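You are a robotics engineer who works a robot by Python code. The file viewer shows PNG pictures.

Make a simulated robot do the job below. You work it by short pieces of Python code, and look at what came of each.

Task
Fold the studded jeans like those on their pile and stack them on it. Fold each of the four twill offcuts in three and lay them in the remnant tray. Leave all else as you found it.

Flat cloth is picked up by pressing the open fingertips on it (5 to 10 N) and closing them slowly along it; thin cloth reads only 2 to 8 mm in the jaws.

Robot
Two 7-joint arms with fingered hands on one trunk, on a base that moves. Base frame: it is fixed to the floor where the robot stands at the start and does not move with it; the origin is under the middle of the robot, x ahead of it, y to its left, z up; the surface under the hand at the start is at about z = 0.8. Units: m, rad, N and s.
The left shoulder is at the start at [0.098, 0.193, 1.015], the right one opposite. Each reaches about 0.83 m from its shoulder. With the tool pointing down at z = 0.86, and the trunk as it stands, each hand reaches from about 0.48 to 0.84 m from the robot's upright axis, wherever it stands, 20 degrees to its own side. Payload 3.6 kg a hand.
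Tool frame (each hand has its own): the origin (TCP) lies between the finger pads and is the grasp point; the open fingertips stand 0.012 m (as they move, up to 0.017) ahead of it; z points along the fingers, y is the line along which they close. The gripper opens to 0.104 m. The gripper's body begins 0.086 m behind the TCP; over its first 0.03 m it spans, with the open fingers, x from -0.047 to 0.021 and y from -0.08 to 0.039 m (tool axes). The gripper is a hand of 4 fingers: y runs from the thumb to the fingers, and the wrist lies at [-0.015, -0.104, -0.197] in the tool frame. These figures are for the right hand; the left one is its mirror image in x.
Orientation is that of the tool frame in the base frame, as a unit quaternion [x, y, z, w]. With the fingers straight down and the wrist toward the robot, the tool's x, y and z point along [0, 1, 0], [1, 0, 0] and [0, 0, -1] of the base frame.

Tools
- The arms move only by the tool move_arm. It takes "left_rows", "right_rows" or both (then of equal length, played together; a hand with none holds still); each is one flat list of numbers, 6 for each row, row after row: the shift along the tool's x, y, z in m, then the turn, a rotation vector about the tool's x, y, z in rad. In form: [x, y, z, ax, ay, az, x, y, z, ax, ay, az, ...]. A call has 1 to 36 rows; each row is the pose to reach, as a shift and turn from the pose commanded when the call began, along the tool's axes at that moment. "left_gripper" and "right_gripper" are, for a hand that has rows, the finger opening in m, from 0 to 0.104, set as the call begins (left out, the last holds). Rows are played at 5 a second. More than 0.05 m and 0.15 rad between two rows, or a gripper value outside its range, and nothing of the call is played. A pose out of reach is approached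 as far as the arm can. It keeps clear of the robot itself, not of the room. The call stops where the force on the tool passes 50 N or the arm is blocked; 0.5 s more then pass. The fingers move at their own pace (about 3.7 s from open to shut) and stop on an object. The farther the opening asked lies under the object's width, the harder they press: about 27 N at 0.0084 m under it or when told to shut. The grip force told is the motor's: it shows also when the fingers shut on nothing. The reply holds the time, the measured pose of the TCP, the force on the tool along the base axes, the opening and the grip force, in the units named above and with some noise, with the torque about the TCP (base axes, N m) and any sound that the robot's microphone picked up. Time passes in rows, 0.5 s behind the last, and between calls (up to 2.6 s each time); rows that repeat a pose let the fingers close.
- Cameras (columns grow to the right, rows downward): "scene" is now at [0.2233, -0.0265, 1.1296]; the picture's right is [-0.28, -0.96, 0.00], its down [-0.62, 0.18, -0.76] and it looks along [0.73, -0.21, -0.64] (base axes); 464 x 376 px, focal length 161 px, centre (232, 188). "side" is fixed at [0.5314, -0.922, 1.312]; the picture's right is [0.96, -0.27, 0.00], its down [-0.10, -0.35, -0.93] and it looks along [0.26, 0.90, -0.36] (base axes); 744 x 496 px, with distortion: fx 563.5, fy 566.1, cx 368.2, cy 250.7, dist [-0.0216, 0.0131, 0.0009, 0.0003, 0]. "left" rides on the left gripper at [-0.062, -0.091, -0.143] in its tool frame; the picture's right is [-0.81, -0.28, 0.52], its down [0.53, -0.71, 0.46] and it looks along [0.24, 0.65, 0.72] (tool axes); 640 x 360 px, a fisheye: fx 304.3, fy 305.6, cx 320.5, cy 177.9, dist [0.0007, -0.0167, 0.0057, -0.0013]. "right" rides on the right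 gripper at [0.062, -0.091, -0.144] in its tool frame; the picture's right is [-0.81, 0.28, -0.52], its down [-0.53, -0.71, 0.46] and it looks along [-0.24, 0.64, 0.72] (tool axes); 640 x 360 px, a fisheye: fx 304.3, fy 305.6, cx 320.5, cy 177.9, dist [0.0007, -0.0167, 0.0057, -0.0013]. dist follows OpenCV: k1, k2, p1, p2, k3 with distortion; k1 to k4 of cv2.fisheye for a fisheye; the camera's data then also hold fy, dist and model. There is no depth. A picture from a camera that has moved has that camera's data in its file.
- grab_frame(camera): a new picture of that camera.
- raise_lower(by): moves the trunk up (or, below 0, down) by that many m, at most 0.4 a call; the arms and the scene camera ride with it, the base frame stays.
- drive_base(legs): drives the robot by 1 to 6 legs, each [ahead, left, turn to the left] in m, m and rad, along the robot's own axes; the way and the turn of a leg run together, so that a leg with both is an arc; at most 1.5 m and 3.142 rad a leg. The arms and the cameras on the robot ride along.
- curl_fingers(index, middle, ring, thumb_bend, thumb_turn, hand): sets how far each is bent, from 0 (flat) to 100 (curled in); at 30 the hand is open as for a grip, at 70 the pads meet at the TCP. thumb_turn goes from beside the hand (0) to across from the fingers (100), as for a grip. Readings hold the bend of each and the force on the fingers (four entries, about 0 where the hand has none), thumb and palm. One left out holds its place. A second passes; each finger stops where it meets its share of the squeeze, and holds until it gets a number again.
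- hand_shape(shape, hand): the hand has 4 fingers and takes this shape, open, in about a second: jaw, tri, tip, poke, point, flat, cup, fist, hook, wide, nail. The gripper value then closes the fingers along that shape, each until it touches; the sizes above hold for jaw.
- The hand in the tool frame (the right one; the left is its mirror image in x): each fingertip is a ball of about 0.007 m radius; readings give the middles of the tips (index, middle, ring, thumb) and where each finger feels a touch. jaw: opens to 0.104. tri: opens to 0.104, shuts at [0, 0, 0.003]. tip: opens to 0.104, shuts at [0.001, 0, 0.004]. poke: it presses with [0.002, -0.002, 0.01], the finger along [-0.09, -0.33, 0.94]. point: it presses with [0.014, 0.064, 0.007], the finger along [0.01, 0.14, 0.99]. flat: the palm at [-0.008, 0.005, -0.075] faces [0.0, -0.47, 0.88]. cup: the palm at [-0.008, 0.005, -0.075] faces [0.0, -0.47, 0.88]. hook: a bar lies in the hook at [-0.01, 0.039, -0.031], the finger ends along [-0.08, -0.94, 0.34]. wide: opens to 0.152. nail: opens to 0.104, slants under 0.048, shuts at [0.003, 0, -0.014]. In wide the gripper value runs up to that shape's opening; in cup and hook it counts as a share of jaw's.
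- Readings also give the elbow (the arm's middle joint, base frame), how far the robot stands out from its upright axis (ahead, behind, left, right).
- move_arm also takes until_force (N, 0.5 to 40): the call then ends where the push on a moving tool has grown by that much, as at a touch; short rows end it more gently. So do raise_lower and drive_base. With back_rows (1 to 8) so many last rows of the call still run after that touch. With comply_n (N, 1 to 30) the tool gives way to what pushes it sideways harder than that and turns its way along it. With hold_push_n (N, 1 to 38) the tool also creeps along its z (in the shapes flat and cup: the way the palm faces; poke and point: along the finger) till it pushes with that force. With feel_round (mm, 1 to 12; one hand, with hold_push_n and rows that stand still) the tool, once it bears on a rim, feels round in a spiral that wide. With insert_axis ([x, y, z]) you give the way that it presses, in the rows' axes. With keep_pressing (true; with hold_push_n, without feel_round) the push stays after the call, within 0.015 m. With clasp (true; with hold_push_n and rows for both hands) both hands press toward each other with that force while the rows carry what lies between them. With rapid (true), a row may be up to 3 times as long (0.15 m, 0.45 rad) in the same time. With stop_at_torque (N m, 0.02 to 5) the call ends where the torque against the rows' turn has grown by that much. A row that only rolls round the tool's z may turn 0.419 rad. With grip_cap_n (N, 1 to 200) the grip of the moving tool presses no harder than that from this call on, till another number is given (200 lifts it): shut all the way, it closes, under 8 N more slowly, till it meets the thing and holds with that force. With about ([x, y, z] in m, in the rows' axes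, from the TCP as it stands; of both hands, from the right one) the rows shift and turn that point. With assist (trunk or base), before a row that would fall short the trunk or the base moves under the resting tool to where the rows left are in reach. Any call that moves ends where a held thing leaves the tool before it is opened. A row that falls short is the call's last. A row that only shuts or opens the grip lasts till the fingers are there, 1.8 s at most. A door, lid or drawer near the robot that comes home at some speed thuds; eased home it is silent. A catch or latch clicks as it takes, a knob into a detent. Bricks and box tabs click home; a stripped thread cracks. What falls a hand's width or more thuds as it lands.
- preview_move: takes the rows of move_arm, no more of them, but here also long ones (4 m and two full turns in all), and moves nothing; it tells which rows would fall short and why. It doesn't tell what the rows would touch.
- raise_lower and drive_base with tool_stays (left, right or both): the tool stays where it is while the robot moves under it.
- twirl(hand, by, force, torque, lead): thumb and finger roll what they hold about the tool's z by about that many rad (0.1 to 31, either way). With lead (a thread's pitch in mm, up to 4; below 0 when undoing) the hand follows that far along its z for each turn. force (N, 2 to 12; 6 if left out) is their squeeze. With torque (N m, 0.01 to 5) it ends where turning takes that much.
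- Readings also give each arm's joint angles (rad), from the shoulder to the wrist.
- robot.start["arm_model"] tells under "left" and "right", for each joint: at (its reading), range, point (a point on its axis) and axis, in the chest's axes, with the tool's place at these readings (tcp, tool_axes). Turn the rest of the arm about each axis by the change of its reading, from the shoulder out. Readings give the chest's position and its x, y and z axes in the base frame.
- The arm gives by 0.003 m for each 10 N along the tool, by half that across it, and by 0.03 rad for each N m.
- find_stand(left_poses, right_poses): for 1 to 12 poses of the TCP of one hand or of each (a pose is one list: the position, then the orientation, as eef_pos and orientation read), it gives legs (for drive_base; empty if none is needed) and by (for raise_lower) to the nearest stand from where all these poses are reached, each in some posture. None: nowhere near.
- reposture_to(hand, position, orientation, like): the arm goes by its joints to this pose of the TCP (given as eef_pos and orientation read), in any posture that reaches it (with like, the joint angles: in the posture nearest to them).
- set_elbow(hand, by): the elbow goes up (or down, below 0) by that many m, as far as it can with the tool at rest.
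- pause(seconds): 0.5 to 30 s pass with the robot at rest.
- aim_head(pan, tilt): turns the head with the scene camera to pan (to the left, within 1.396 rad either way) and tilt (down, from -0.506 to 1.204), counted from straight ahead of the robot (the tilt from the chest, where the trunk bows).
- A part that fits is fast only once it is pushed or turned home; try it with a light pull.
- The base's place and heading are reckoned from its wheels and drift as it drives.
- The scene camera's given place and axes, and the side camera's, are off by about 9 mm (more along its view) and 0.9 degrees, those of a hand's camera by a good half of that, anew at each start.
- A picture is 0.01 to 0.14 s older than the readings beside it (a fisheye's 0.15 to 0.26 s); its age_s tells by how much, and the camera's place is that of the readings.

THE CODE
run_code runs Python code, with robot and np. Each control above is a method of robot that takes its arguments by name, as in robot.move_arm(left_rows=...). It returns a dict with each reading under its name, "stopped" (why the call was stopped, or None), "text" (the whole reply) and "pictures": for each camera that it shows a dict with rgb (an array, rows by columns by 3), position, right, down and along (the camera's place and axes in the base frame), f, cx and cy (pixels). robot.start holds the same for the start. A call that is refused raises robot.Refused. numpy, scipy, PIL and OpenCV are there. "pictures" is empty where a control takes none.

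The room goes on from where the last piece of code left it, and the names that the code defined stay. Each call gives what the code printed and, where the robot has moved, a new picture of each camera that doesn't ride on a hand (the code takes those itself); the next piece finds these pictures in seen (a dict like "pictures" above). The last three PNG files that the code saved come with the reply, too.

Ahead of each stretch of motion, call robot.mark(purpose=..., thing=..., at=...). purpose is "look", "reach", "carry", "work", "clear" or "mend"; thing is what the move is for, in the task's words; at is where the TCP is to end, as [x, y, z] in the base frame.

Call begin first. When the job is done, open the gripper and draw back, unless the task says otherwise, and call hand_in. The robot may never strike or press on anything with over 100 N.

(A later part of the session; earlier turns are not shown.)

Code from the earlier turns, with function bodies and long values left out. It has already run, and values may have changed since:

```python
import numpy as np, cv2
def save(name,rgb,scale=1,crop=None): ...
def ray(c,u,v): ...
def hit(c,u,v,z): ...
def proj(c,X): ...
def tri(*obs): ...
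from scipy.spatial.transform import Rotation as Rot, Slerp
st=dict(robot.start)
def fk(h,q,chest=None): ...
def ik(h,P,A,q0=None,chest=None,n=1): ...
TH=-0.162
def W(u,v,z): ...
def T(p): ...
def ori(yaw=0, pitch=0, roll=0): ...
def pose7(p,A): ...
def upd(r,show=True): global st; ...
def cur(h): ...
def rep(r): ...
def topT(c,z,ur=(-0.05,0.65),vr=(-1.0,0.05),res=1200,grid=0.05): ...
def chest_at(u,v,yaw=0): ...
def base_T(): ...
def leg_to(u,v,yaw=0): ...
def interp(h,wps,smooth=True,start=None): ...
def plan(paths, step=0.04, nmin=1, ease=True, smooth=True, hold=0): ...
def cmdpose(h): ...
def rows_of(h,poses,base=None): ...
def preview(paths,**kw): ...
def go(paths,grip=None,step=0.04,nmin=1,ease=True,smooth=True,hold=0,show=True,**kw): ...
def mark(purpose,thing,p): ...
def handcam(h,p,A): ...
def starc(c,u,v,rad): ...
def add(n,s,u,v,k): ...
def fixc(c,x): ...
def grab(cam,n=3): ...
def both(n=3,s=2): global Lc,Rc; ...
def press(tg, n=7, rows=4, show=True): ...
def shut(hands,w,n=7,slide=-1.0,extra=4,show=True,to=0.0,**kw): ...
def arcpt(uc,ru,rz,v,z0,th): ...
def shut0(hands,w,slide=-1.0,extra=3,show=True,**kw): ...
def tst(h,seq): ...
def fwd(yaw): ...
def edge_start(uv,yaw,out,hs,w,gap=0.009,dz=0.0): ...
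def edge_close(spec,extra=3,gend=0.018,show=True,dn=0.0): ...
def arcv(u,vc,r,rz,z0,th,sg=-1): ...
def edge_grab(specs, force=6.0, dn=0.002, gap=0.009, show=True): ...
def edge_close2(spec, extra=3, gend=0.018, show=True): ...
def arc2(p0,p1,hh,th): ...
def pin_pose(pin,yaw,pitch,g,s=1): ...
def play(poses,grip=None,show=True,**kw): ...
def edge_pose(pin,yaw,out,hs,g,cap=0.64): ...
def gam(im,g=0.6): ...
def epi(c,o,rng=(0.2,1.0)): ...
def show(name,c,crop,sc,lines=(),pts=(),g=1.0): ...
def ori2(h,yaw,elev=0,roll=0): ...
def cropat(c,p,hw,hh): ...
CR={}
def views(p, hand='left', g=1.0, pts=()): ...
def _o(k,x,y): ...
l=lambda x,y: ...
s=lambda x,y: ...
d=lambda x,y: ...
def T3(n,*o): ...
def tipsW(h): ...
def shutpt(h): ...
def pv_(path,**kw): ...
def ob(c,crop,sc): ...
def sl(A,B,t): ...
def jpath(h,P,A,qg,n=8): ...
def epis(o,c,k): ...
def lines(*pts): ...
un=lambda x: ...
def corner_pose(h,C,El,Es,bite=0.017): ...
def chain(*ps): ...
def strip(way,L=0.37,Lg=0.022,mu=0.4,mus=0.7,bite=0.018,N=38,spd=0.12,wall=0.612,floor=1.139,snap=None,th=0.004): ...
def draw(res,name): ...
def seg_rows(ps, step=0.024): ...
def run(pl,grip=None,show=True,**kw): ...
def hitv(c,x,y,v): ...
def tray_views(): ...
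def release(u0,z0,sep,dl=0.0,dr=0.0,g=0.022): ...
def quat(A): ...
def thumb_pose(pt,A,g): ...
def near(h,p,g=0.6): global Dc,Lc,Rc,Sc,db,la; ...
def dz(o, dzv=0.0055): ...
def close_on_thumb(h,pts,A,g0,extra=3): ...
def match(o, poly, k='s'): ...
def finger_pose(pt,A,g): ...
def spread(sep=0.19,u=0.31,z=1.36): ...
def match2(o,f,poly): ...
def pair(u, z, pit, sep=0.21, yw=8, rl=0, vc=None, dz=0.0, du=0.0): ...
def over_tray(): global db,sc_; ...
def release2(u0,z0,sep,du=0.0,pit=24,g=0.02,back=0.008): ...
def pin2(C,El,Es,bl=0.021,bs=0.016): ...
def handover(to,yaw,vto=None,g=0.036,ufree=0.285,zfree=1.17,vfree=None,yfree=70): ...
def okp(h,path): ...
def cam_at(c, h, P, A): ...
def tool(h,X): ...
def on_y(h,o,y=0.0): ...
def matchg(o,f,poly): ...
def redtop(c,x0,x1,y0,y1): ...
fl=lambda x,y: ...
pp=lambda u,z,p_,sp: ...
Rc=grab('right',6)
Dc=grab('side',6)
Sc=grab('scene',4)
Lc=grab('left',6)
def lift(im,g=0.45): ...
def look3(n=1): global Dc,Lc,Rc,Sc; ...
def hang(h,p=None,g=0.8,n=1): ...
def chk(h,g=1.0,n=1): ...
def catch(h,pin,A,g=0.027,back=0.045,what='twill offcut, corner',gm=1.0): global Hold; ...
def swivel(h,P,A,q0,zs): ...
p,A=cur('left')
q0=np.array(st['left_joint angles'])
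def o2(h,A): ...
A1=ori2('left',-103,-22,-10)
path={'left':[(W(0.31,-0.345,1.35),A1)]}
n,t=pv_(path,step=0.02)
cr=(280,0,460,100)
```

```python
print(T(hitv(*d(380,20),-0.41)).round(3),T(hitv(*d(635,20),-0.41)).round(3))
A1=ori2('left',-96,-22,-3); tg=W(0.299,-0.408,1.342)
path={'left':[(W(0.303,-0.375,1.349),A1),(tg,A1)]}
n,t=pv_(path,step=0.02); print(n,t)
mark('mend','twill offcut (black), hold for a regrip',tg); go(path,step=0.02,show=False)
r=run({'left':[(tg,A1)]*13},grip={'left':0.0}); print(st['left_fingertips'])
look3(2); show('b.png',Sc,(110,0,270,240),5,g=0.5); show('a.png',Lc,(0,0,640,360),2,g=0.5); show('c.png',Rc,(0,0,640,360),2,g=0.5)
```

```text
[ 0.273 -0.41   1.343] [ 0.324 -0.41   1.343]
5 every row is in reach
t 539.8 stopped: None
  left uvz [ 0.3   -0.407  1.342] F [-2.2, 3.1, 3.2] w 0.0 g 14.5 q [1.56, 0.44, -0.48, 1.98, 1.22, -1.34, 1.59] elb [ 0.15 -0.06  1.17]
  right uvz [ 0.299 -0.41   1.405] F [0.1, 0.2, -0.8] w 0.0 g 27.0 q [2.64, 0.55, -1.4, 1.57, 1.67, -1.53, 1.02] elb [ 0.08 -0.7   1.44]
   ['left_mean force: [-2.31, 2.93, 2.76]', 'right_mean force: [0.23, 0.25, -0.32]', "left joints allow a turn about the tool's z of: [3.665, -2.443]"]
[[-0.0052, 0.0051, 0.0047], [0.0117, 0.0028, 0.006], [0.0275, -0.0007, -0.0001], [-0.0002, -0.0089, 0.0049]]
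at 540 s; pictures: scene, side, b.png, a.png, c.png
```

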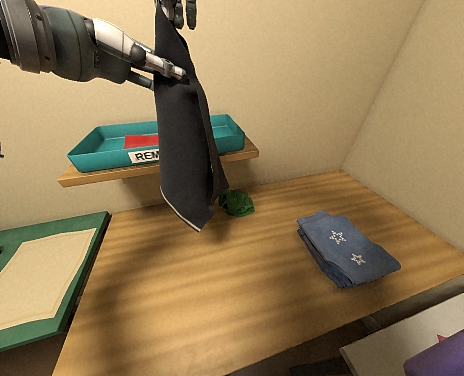

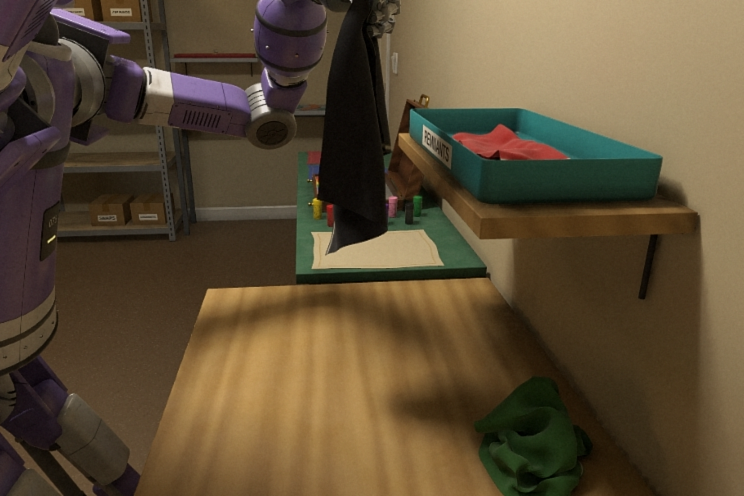

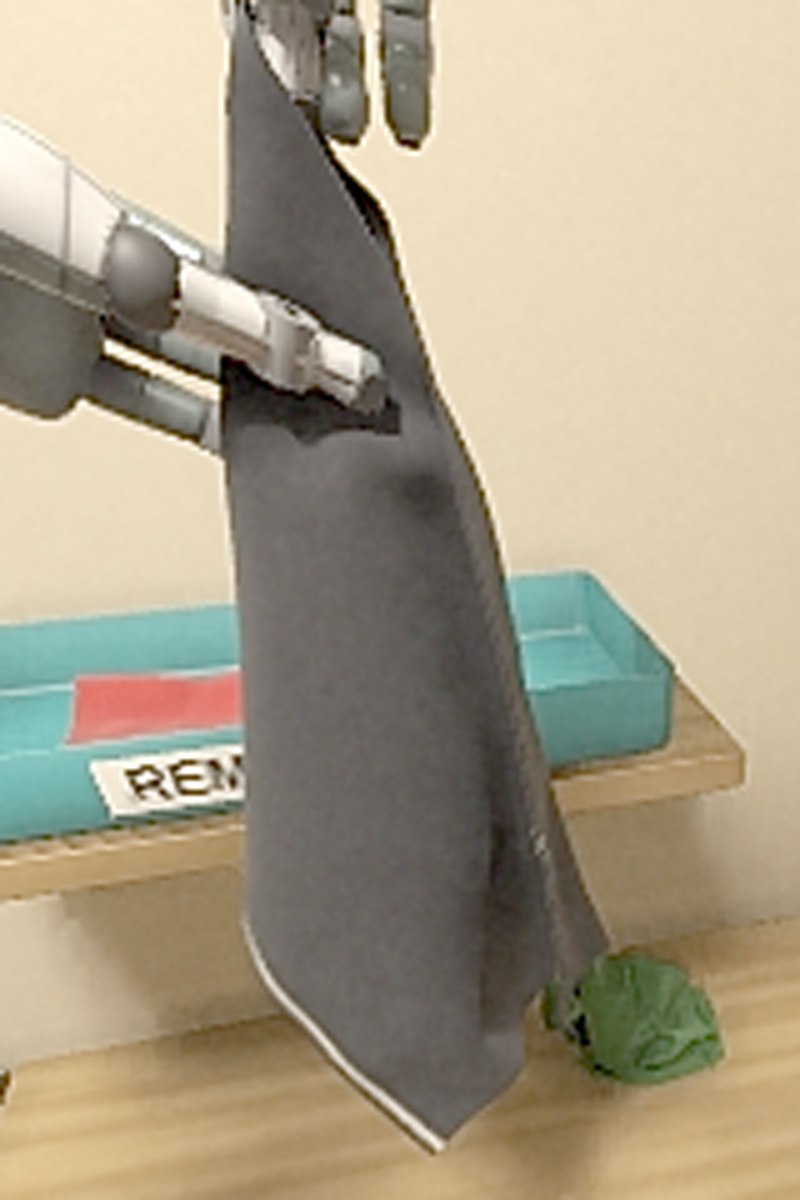

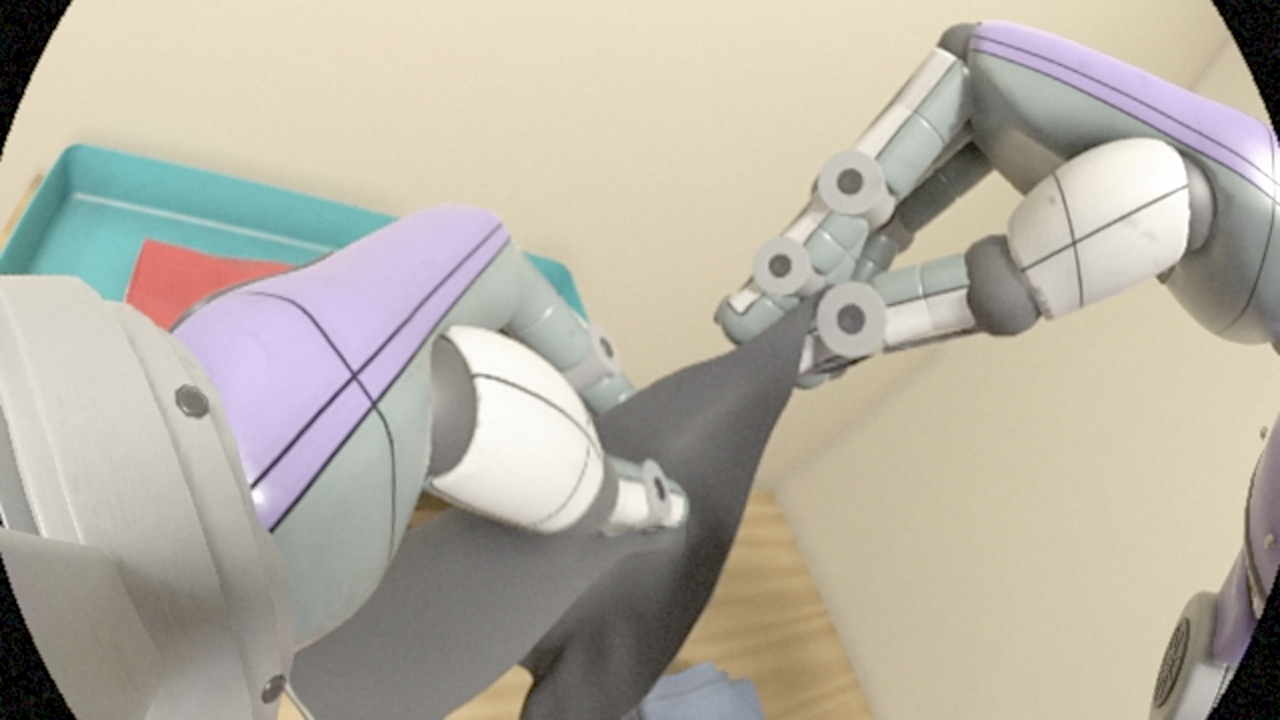

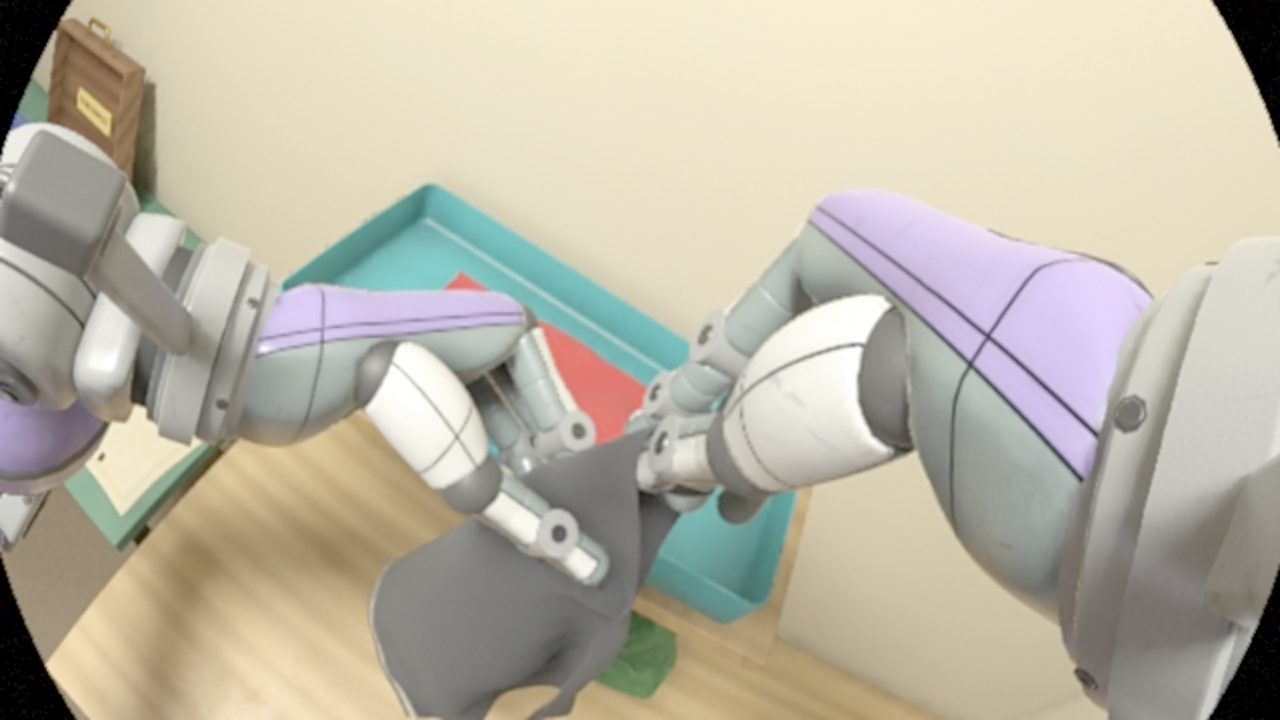

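```python
p,A=cur('right'); mark('clear','twill offcut (black)',W(0.30,-0.53,1.36))
run({'right':[(p,A)]*4},grip={'right':0.03},show=False)
path={'right':[(W(0.299,-0.415,1.425),A),(W(0.30,-0.455,1.425),ori(16,12,10)),(W(0.30,-0.53,1.35),ori(42,28,14))]}
n,t=pv_(path,step=0.03); print(n,t)
go(path,step=0.03)
r=upd(robot.set_elbow(hand='right',by=-0.2))
```

```text
9 every row is in reach
t 544.1 stopped: None
  left uvz [ 0.3   -0.407  1.342] F [-2.1, 3.1, 2.8] w 0.0 g 27.0 q [1.56, 0.44, -0.48, 1.98, 1.22, -1.34, 1.59] elb [ 0.15 -0.06  1.17]
  right uvz [ 0.301 -0.531  1.351] F [-0.1, -0.1, -0.4] w 0.032 g 0.0 q [2.16, 1.15, -1.13, 1.8, 2.04, -1.03, 0.07] elb [ 0.02 -0.84  1.3 ]
   ["right joints allow a turn about the tool's z of: [3.142, -1.745]"]
  err right [ 0.0005 -0.0006  0.0009] 0.011
t 546.0 stopped: None
  left uvz [ 0.299 -0.408  1.342] F [-2.5, 2.9, 2.7] w 0.0 g 26.6 q [1.56, 0.44, -0.49, 1.98, 1.22, -1.34, 1.59] elb [ 0.15 -0.06  1.17]
  right uvz [ 0.3  -0.53  1.35] F [0.2, -0.3, -0.8] w 0.032 g 0.1 q [1.58, 0.57, -0.05, 1.8, 1.46, -1.74, 0.19] elb [ 0.13 -0.73  1.19]
   ['right hand out of reach, approached as far as the arm can: row 1']
at 546 s; pictures: scene, side
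```

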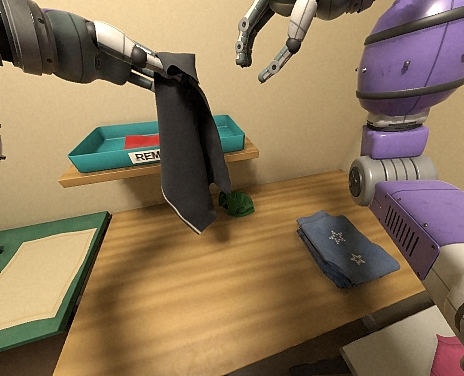

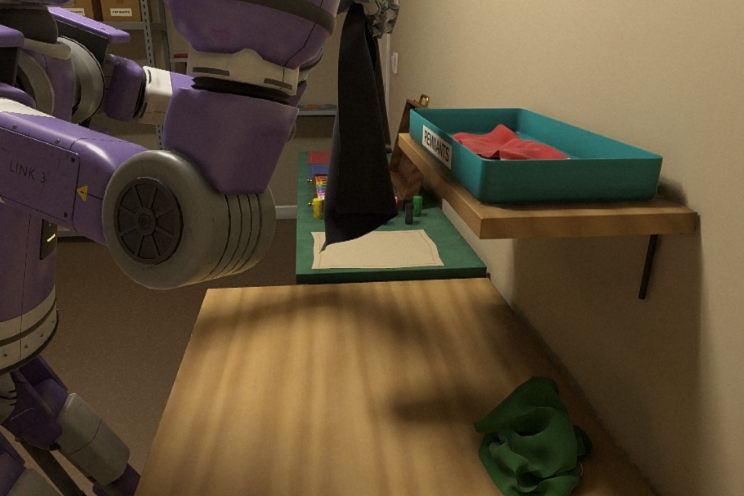

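```python
AR0=cur('right')[1]; AR1=ori2('right',92,28,0); AL=cur('left')[1]
path={'right':[(W(0.295,-0.56,1.24),sl(AR0,AR1,0.3)),(W(0.285,-0.545,1.11),sl(AR0,AR1,0.68)),(W(0.278,-0.47,1.02),AR1)],
      'left':[(W(0.307,-0.402,1.355),AL),(W(0.315,-0.396,1.368),AL),(W(0.322,-0.39,1.38),AL)]}
n,t=pv_(path,step=0.04); print(n,t)
if 'every row' in t:
    mark('reach','twill offcut (black), striped corner',path['right'][-1][0]); go(path,step=0.04)
```

```text
15 every row is in reach
t 549.5 stopped: None
  left uvz [ 0.322 -0.39   1.379] F [-2.2, 3.2, 2.9] w 0.0 g 27.1 q [1.66, 0.42, -0.46, 1.83, 1.29, -1.37, 1.5] elb [ 0.16 -0.06  1.2 ]
  right uvz [ 0.277 -0.471  1.02 ] F [1.6, -0.9, -1.5] w 0.032 g 0.1 q [0.3, 0.18, 0.06, 1.61, 2.22, -0.99, 0.06] elb [-0.11 -0.62  0.94]
   ["left joints allow a turn about the tool's z of: [2.618, -1.92]", "right joints allow a turn about the tool's z of: [2.618, -1.571]"]
  err right [-0.0012 -0.0007 -0.0001] 0.007
  err left [ 0.0003  0.0002 -0.0007] 0.003
at 550 s; pictures: scene, side
```

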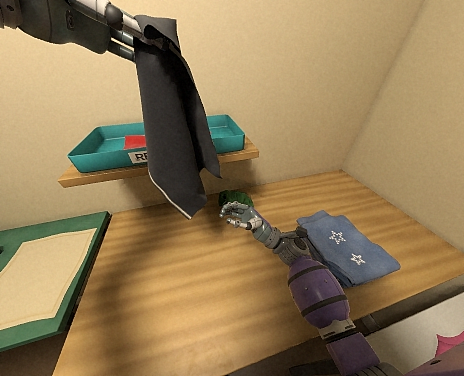

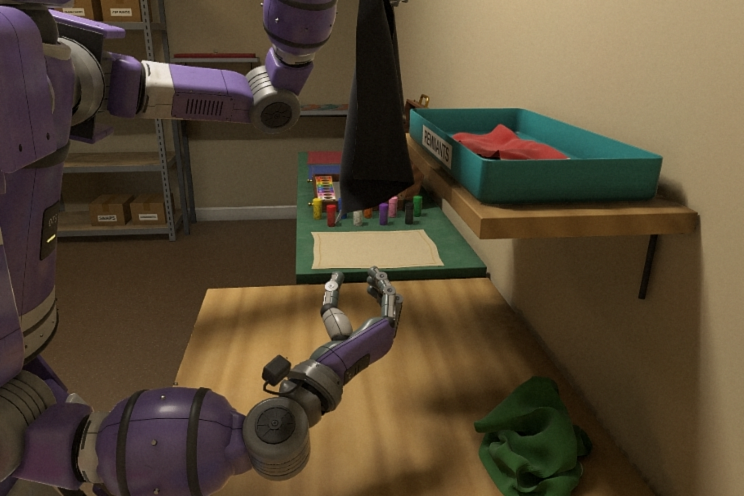

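```python
hang('left',p=W(0.3,-0.39,1.13),g=0.5,n=2)
```

```text
at 550 s; pictures: a.png, b.png, c.png
```

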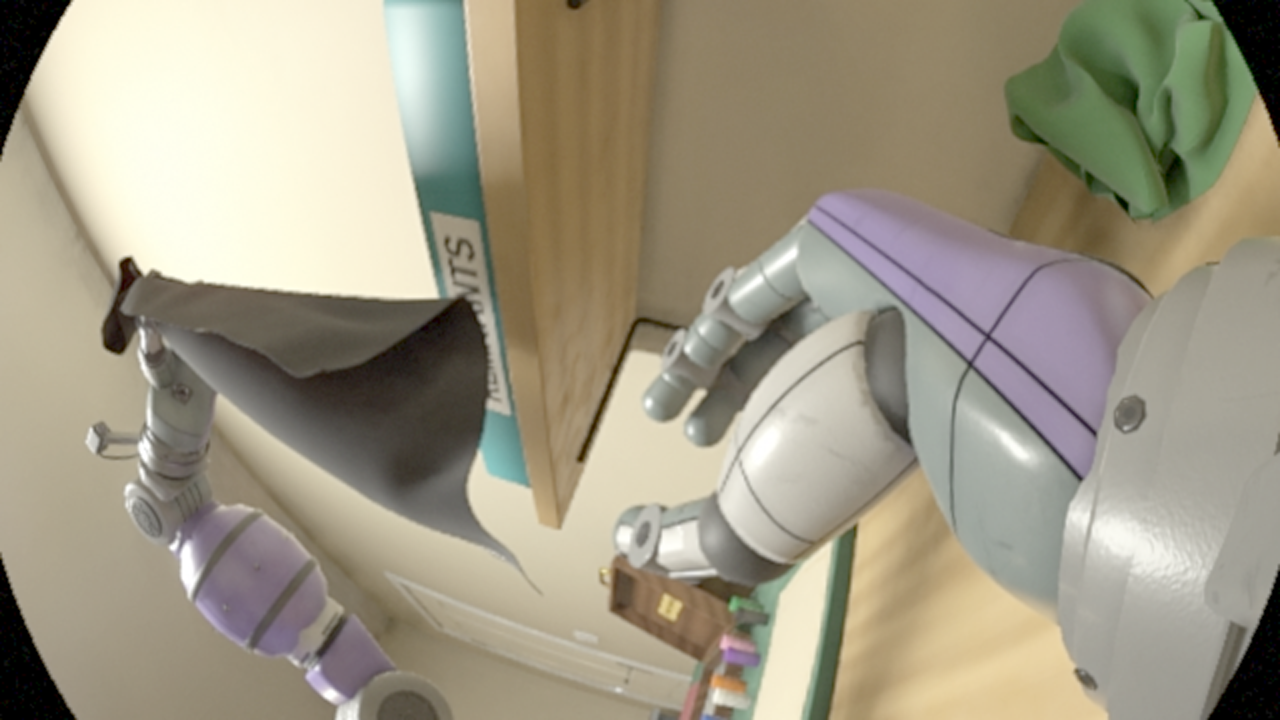

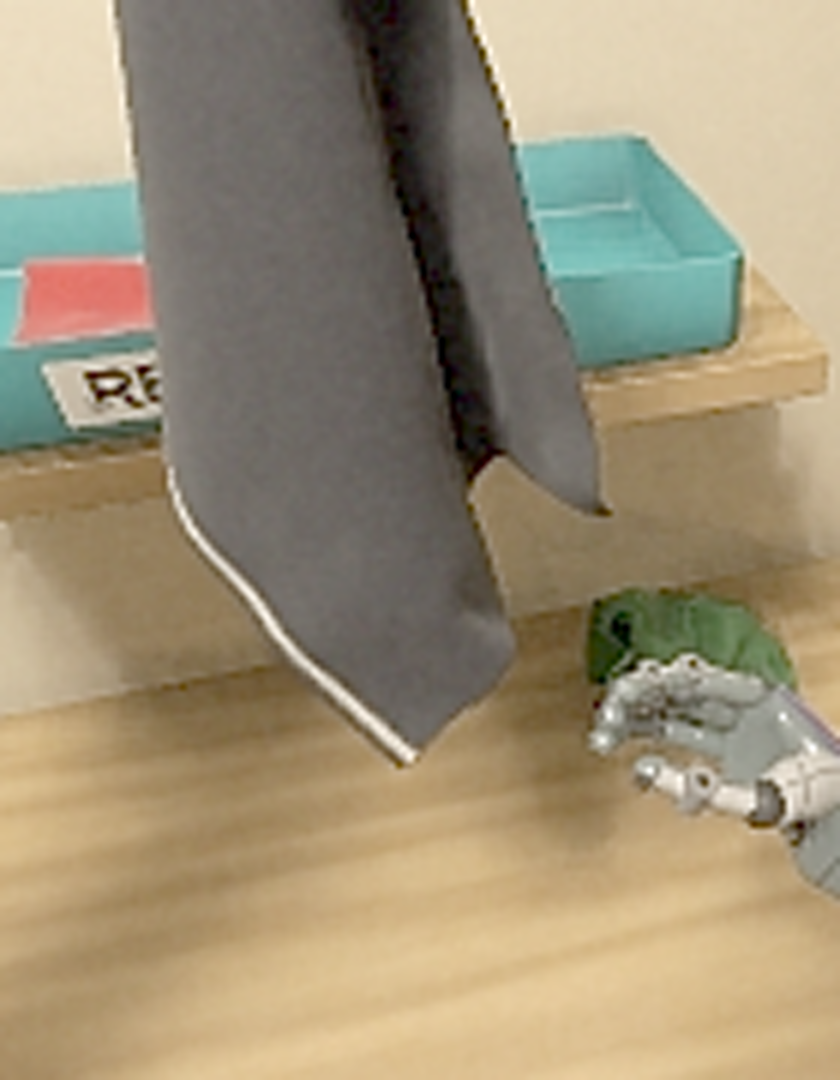

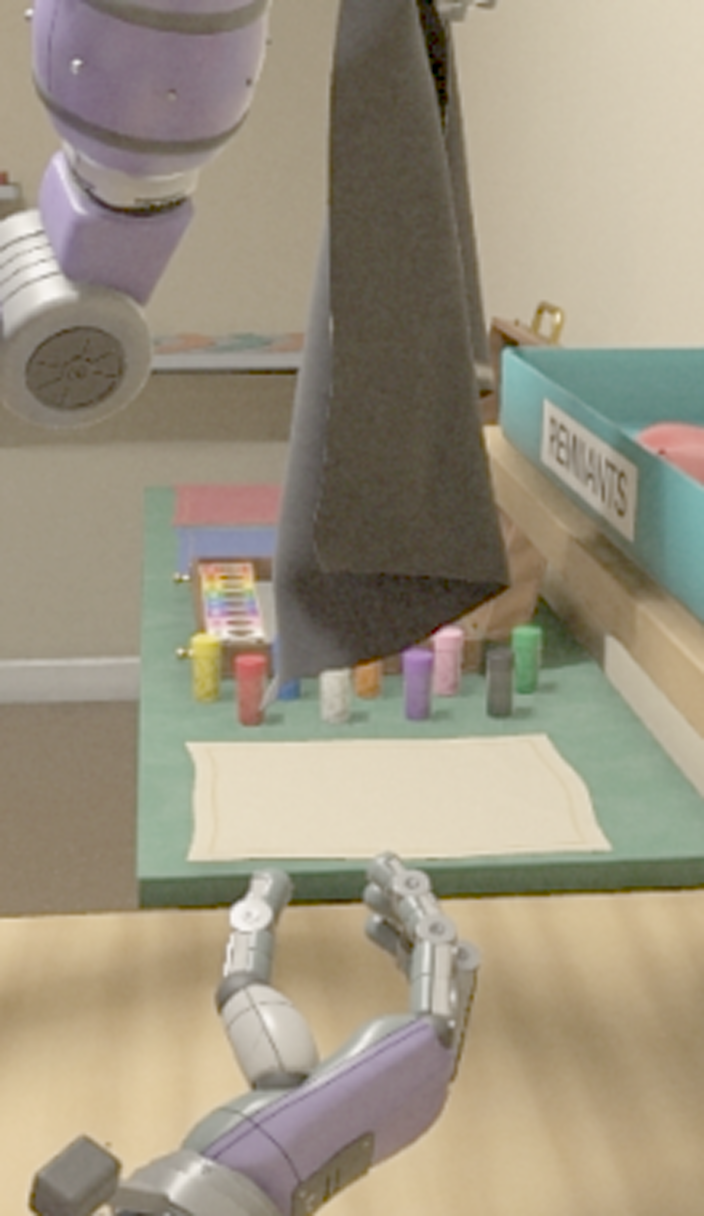

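```python
S2=T3('S2',l(545,597),s(410,767),d(260,712))
Es=T3('short',l(470,508),s(512,655)); 
Es1=match(s(460,712),[(545,597),(510,555),(485,530),(470,508)],'l')
El=match(s(330,700),[(545,597),(510,562),(470,542),(400,515)],'l'); El2=match(s(280,650),[(545,597),(510,562),(470,542),(400,515)],'l')
pin,a,b,n=pin2(S2,El,Es1,0.022,0.020)
for yw,el,rl in [(85,40,0),(85,35,10),(80,40,15),(90,40,10),(90,35,20),(80,45,0)]:
    A=ori2('right',yw,el,rl); tg=pin-A[:,2]*0.0035
    print(yw,el,rl,'y.n',round(A[:,1]@n,2),'z.a',round(A[:,2]@a,2),pv_({'right':[(tg-A[:,2]*0.045,A),(tg,A)]},step=0.02)[1][:60])
```

```text
S2 [ 0.256 -0.368  1.059] [0.002, 0.0022, 0.0033]
short [ 0.267 -0.414  1.093] [0.0016, 0.0016]
[ 0.261 -0.391  1.076] 0.0 [509. 554.]
[ 0.271 -0.344  1.086] 0.0001 [511. 563.]
[ 0.278 -0.331  1.111] 0.0001 [475. 544.]
long [0.38 0.61 0.7 ] short [ 0.15 -0.8   0.58] n [ 0.91 -0.12 -0.4 ] pin [ 0.267 -0.373  1.085]
85 40 0 y.n 0.92 z.a 0.94 every row is in reach
85 35 10 y.n 0.85 z.a 0.92 every row is in reach
80 40 15 y.n 0.8 z.a 0.96 every row is in reach
90 40 10 y.n 0.86 z.a 0.91 every row is in reach
90 35 20 y.n 0.77 z.a 0.9 every row is in reach
80 45 0 y.n 0.92 z.a 0.96 every row is in reach
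at 550 s; pictures: scene, side
```

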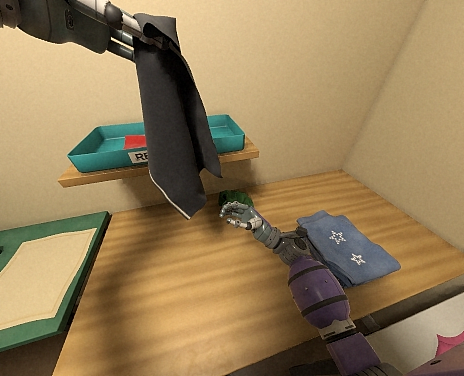

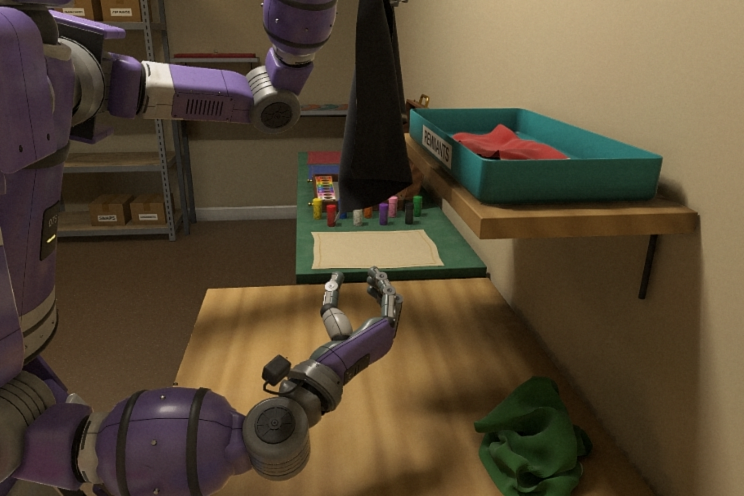

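```python
best=[]
for yw,el,rl in [(75,40,-15),(80,40,-15),(80,40,-10),(85,38,-10)]:
    A=ori2('right',yw,el,rl); tg=pin-A[:,2]*0.0035; t=pv_({'right':[(tg-A[:,2]*0.045,A),(tg,A)]},step=0.02)[1]
    print(yw,el,rl,round(A[:,1]@n,2),round(A[:,2]@a,2),t[:60])
    if 'every row' in t: best.append(A)
catch('right',pin,best[min(1,len(best)-1)],g=0.032,what='twill offcut (black), striped corner',gm=0.5)
```

```text
75 40 -15 0.98 0.97 every row is in reach
80 40 -15 0.97 0.96 every row is in reach
80 40 -10 0.96 0.96 every row is in reach
85 38 -10 0.95 0.93 every row is in reach
every row is in reach
t 551.8 stopped: None
  left uvz [ 0.322 -0.39   1.38 ] F [-2.2, 2.9, 2.4] w 0.0 g 26.4 q [1.66, 0.42, -0.46, 1.83, 1.29, -1.37, 1.5] elb [ 0.16 -0.06  1.2 ]
  right uvz [ 0.267 -0.375  1.083] F [1.3, -0.7, -2.0] w 0.0333 g 0.2 q [0.21, 0.14, -0.26, 1.94, 2.19, -0.43, 0.23] elb [-0.14 -0.6   0.94]
   ["right joints allow a turn about the tool's z of: [3.142, -0.175]"]
  err right [-0.0001  0.0003 -0.0001] 0.007
at 552 s; pictures: scene, side, a.png, b.png, c.png
```

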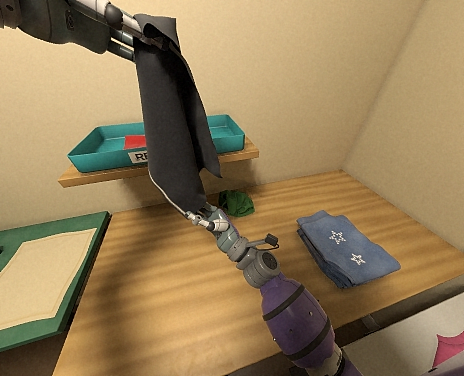

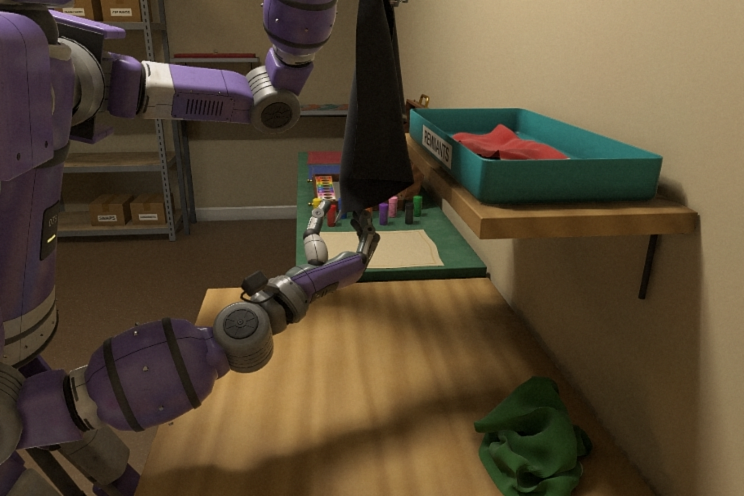

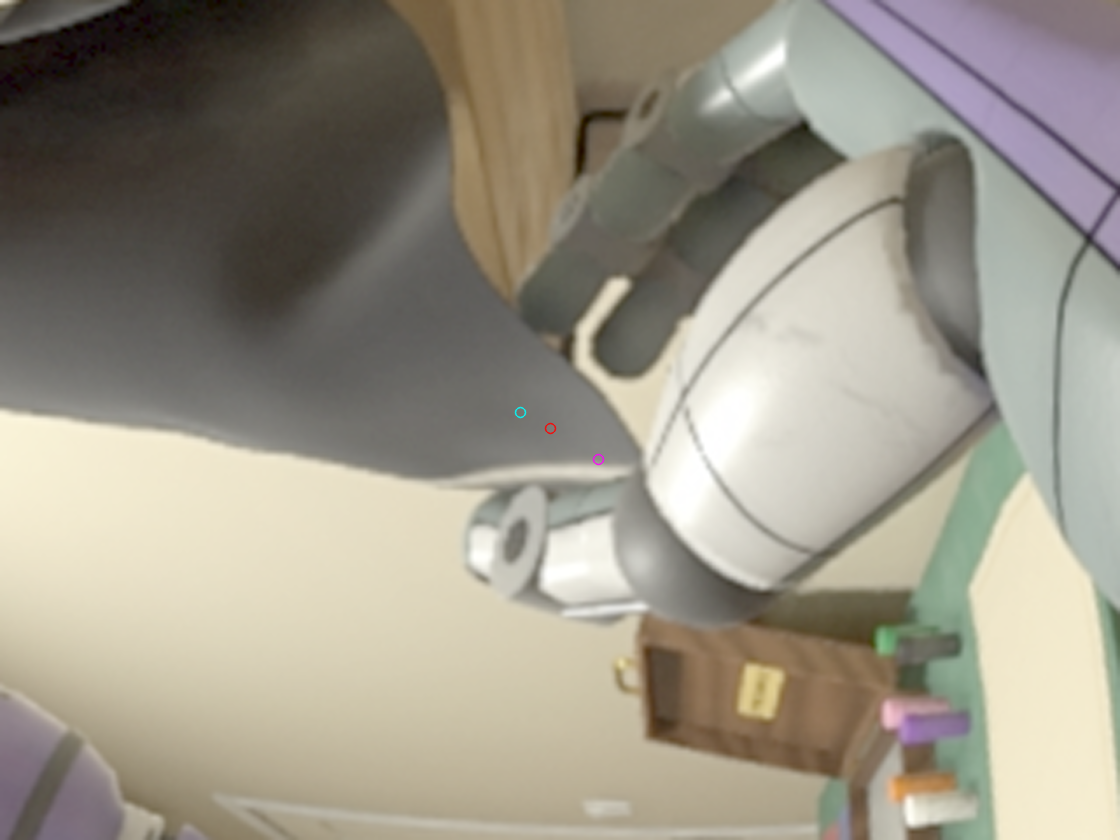

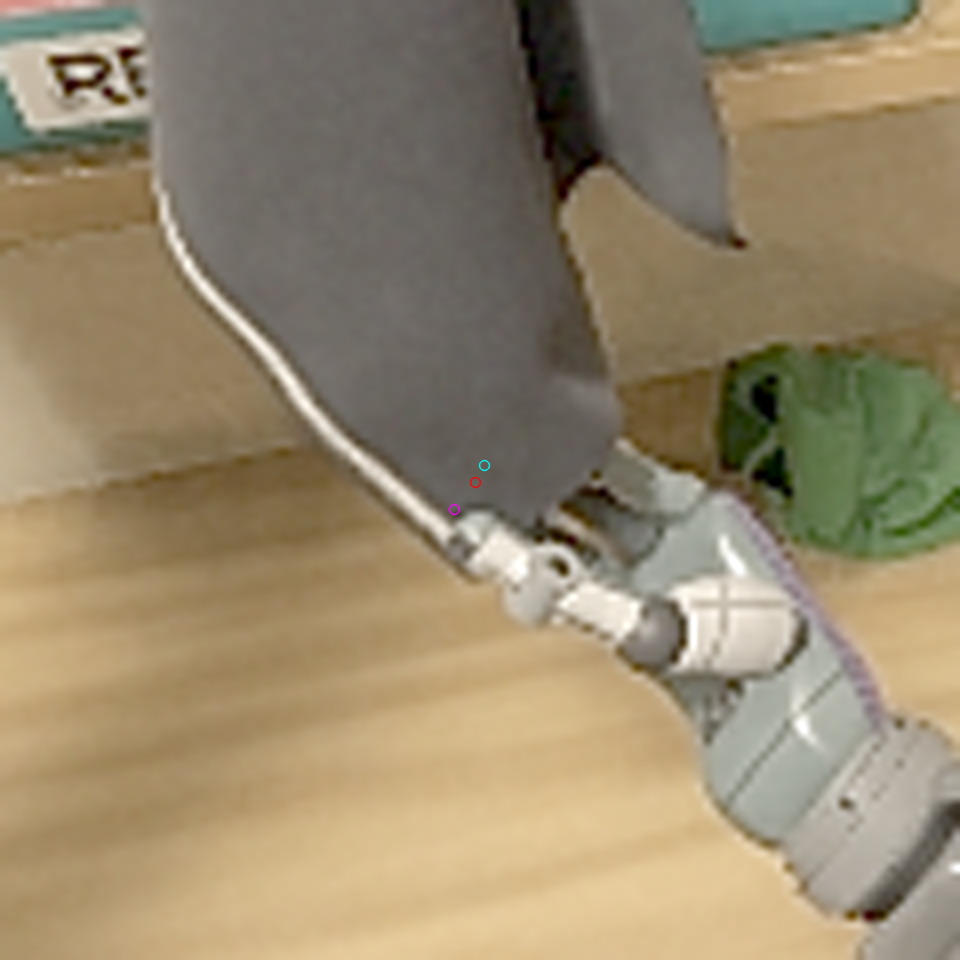

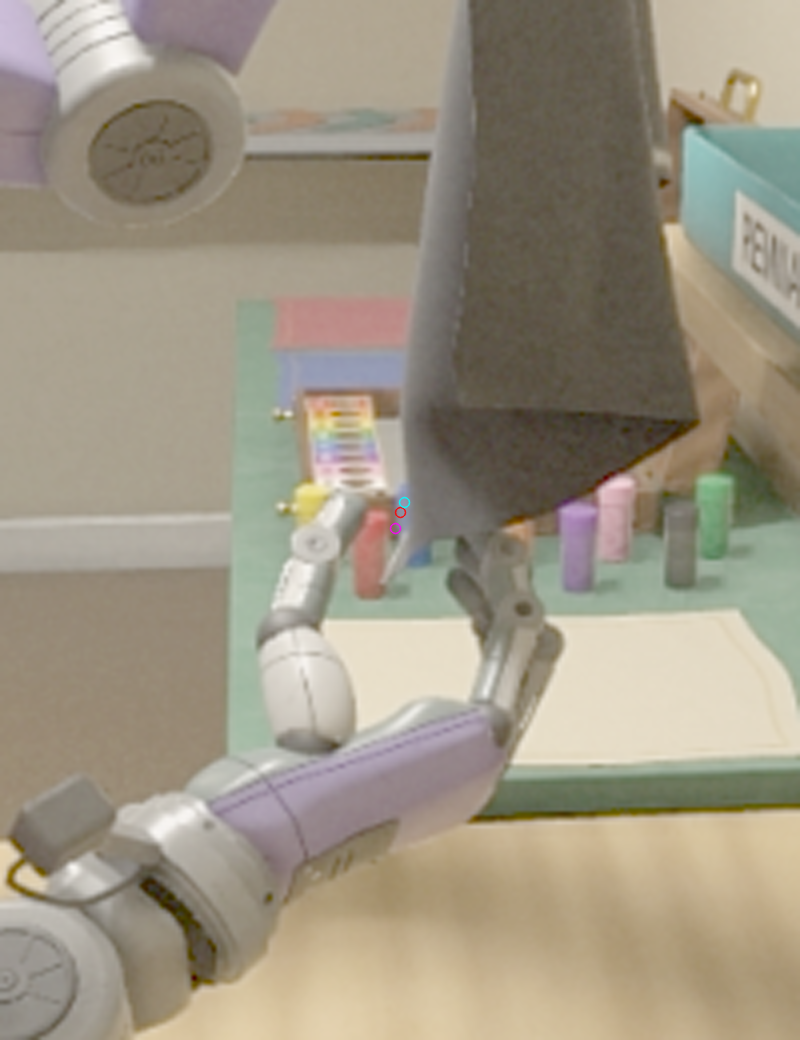

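```python
print(tool('right',T3('corner',l(645,480),d(382,585))).round(4))
for q in [(600,400),(560,360),(510,300)]:
    X=match(l(*q),[(475,580),(540,520),(590,480),(622,435)]); print('   short',tool('right',X).round(4))
for q in [(560,486),(490,490)]:
    X=match(l(*q),[(475,580),(400,515),(310,430),(260,360)]); print('   long',tool('right',X).round(4))
```

```text
corner [ 0.257 -0.379  1.065] [0.0044, 0.0044]
[-0.0126 -0.0063 -0.015 ]
[ 0.26  -0.391  1.075] 0.0 [550. 512.]
   short [ 0.0036 -0.0046 -0.0178]
[ 0.262 -0.4    1.081] 0.0 [576. 491.]
   short [ 0.0134 -0.0045 -0.0209]
[ 0.265 -0.409  1.087] 0.0 [604. 460.]
   short [ 0.025  -0.002  -0.0234]
[ 0.274 -0.342  1.087] 0.0001 [369. 486.]
   long [-0.0174  0.006   0.0289]
[ 0.278 -0.334  1.103] 0.0001 [325. 444.]
   long [-0.0105  0.0066  0.046 ]
at 552 s; pictures: none, as the robot has not moved
```

```python
p,A=cur('right')
q=p+A@np.array([0.004,-0.001,0.0]); mark('reach','twill offcut (black), striped corner',q)
r=run({'right':[(q,A)]*7},grip={'right':0.0})
print(st['right_fingertips'])
look3(1); p,A=cur('right'); tp=tipsW('right')
show('a.png',Rc,(250,150,400,280),8,g=0.6,pts=tp); cr=cropat(Sc,p,30,25); show('b.png',Sc,cr,18,g=0.5,pts=tp)
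```

```text
t 553.7 stopped: None
  left uvz [ 0.322 -0.39   1.38 ] F [-2.2, 2.9, 2.6] w 0.0 g 27.2 q [1.66, 0.42, -0.46, 1.83, 1.29, -1.37, 1.5] elb [ 0.16 -0.06  1.2 ]
  right uvz [ 0.266 -0.378  1.086] F [1.3, -0.6, -1.7] w 0.0 g 0.3 q [0.21, 0.15, -0.26, 1.96, 2.18, -0.42, 0.25] elb [-0.14 -0.6   0.94]
   ['left_mean force: [-2.19, 2.91, 2.53]', 'right_mean force: [1.28, -0.6, -1.69]', "right joints allow a turn about the tool's z of: [3.142, -0.175]"]
[[0.0071, 0.0038, 0.0036], [-0.0103, 0.0018, 0.0039], [-0.0277, 0.001, -0.0006], [-0.0004, -0.0098, 0.0038]]
at 554 s; pictures: scene, side, a.png, b.png
```

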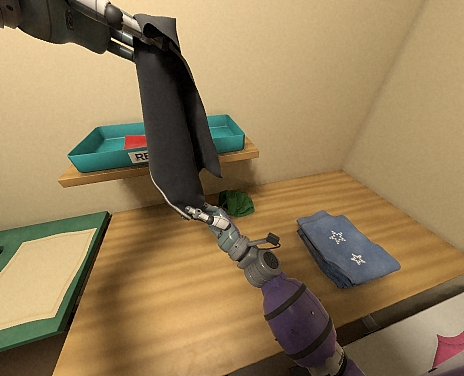

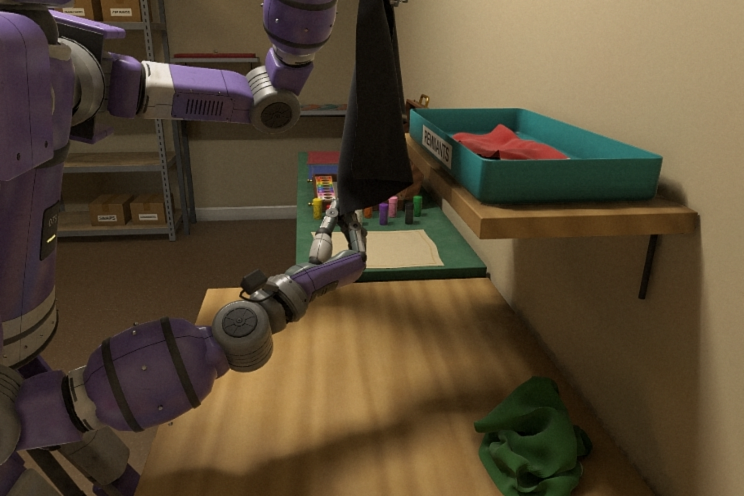

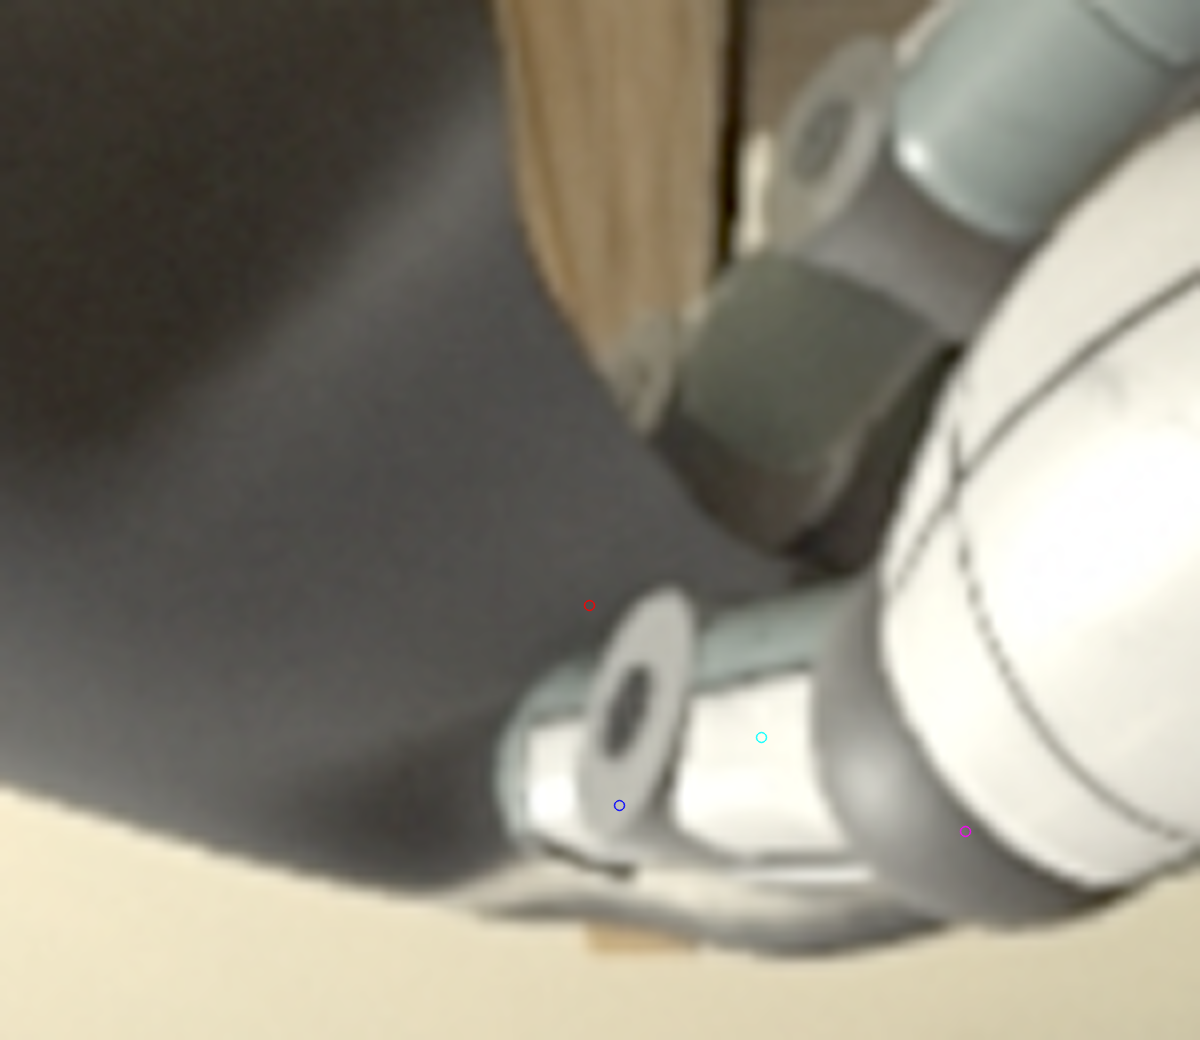

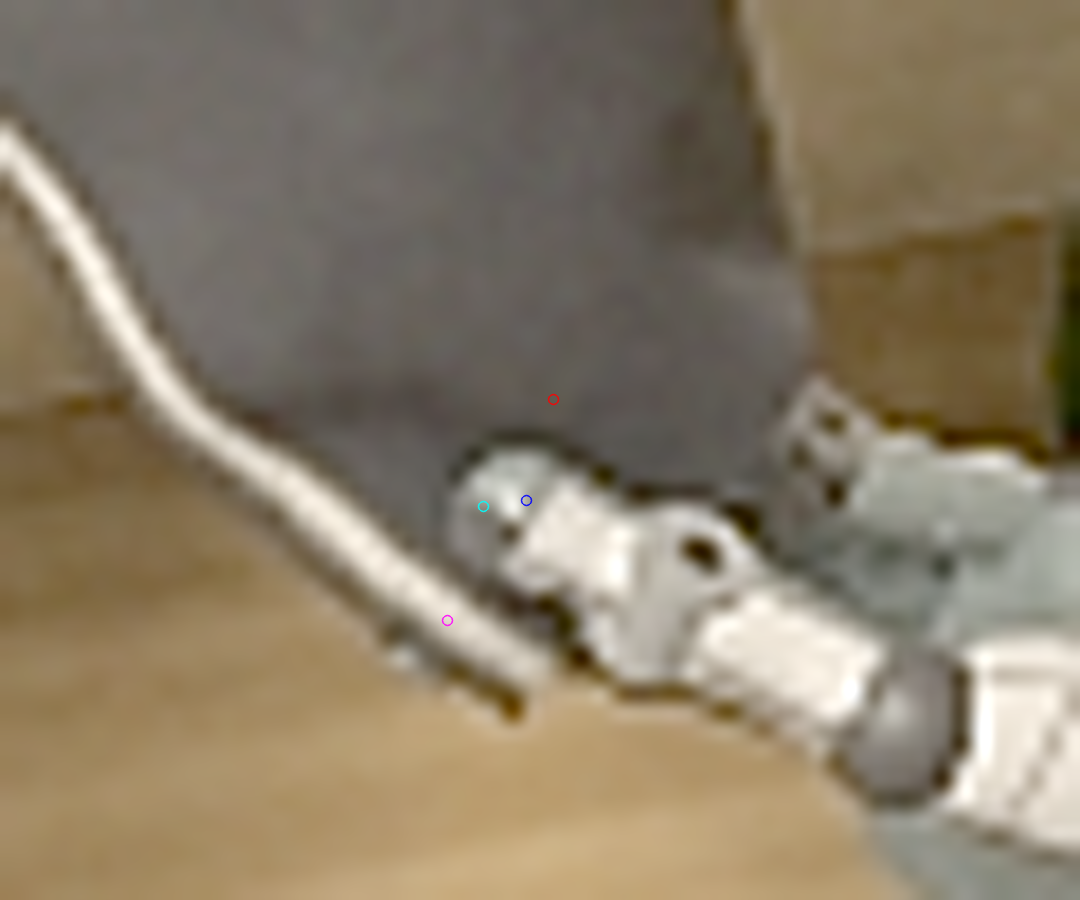

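```python
A0t=cur('right')[1]; A0f=cur('left')[1]; A1t=ori(35,28,8); A1f=ori2('left',-88,-22,3)
path={'right':[(W(0.285,-0.45,1.19),sl(A0t,A1t,0.5)),(W(0.29,-0.41,1.31),A1t)],'left':[(W(0.31,-0.27,1.30),sl(A0f,A1f,0.5)),(W(0.295,-0.22,1.14),A1f)]}
n,t=pv_(path,step=0.035); print(n,t)
pl=plan(path,step=0.035); print(np.round([np.linalg.norm(a[0]-b[0]) for a,b in zip(pl['left'],pl['right'])],3))
if 'every row' in t:
    mark('carry','twill offcut (black), hand over',path['right'][-1][0]); go(path,step=0.035)
    look3(); save('a.png',gam(Lc['rgb'],0.55),2); save('b.png',gam(Rc['rgb'],0.55),2)
```

```text
21 every row is in reach
[0.293 0.279 0.267 0.256 0.247 0.239 0.232 0.226 0.221 0.215 0.21  0.205
 0.203 0.202 0.203 0.208 0.214 0.223 0.235 0.248 0.255]
t 559.6 stopped: None
  left uvz [ 0.295 -0.22   1.14 ] F [-2.4, 3.1, 2.5] w 0.0 g 26.6 q [0.6, 0.72, 0.08, 2.1, 1.48, -1.06, 0.85] elb [-0.04  0.03  1.03]
  right uvz [ 0.29 -0.41  1.31] F [0.2, -0.2, -0.6] w 0.0 g 26.9 q [1.82, 0.76, -0.74, 2.13, 1.27, -1.3, 0.72] elb [ 0.11 -0.76  1.25]
   ["left joints allow a turn about the tool's z of: [3.316, -2.967]", "right joints allow a turn about the tool's z of: [2.967, -3.316]"]
  err right [-0.0003 -0.      0.0002] 0.006
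  err left [-0.0001 -0.0004  0.0005] 0.008
at 560 s; pictures: scene, side, a.png, b.png
```

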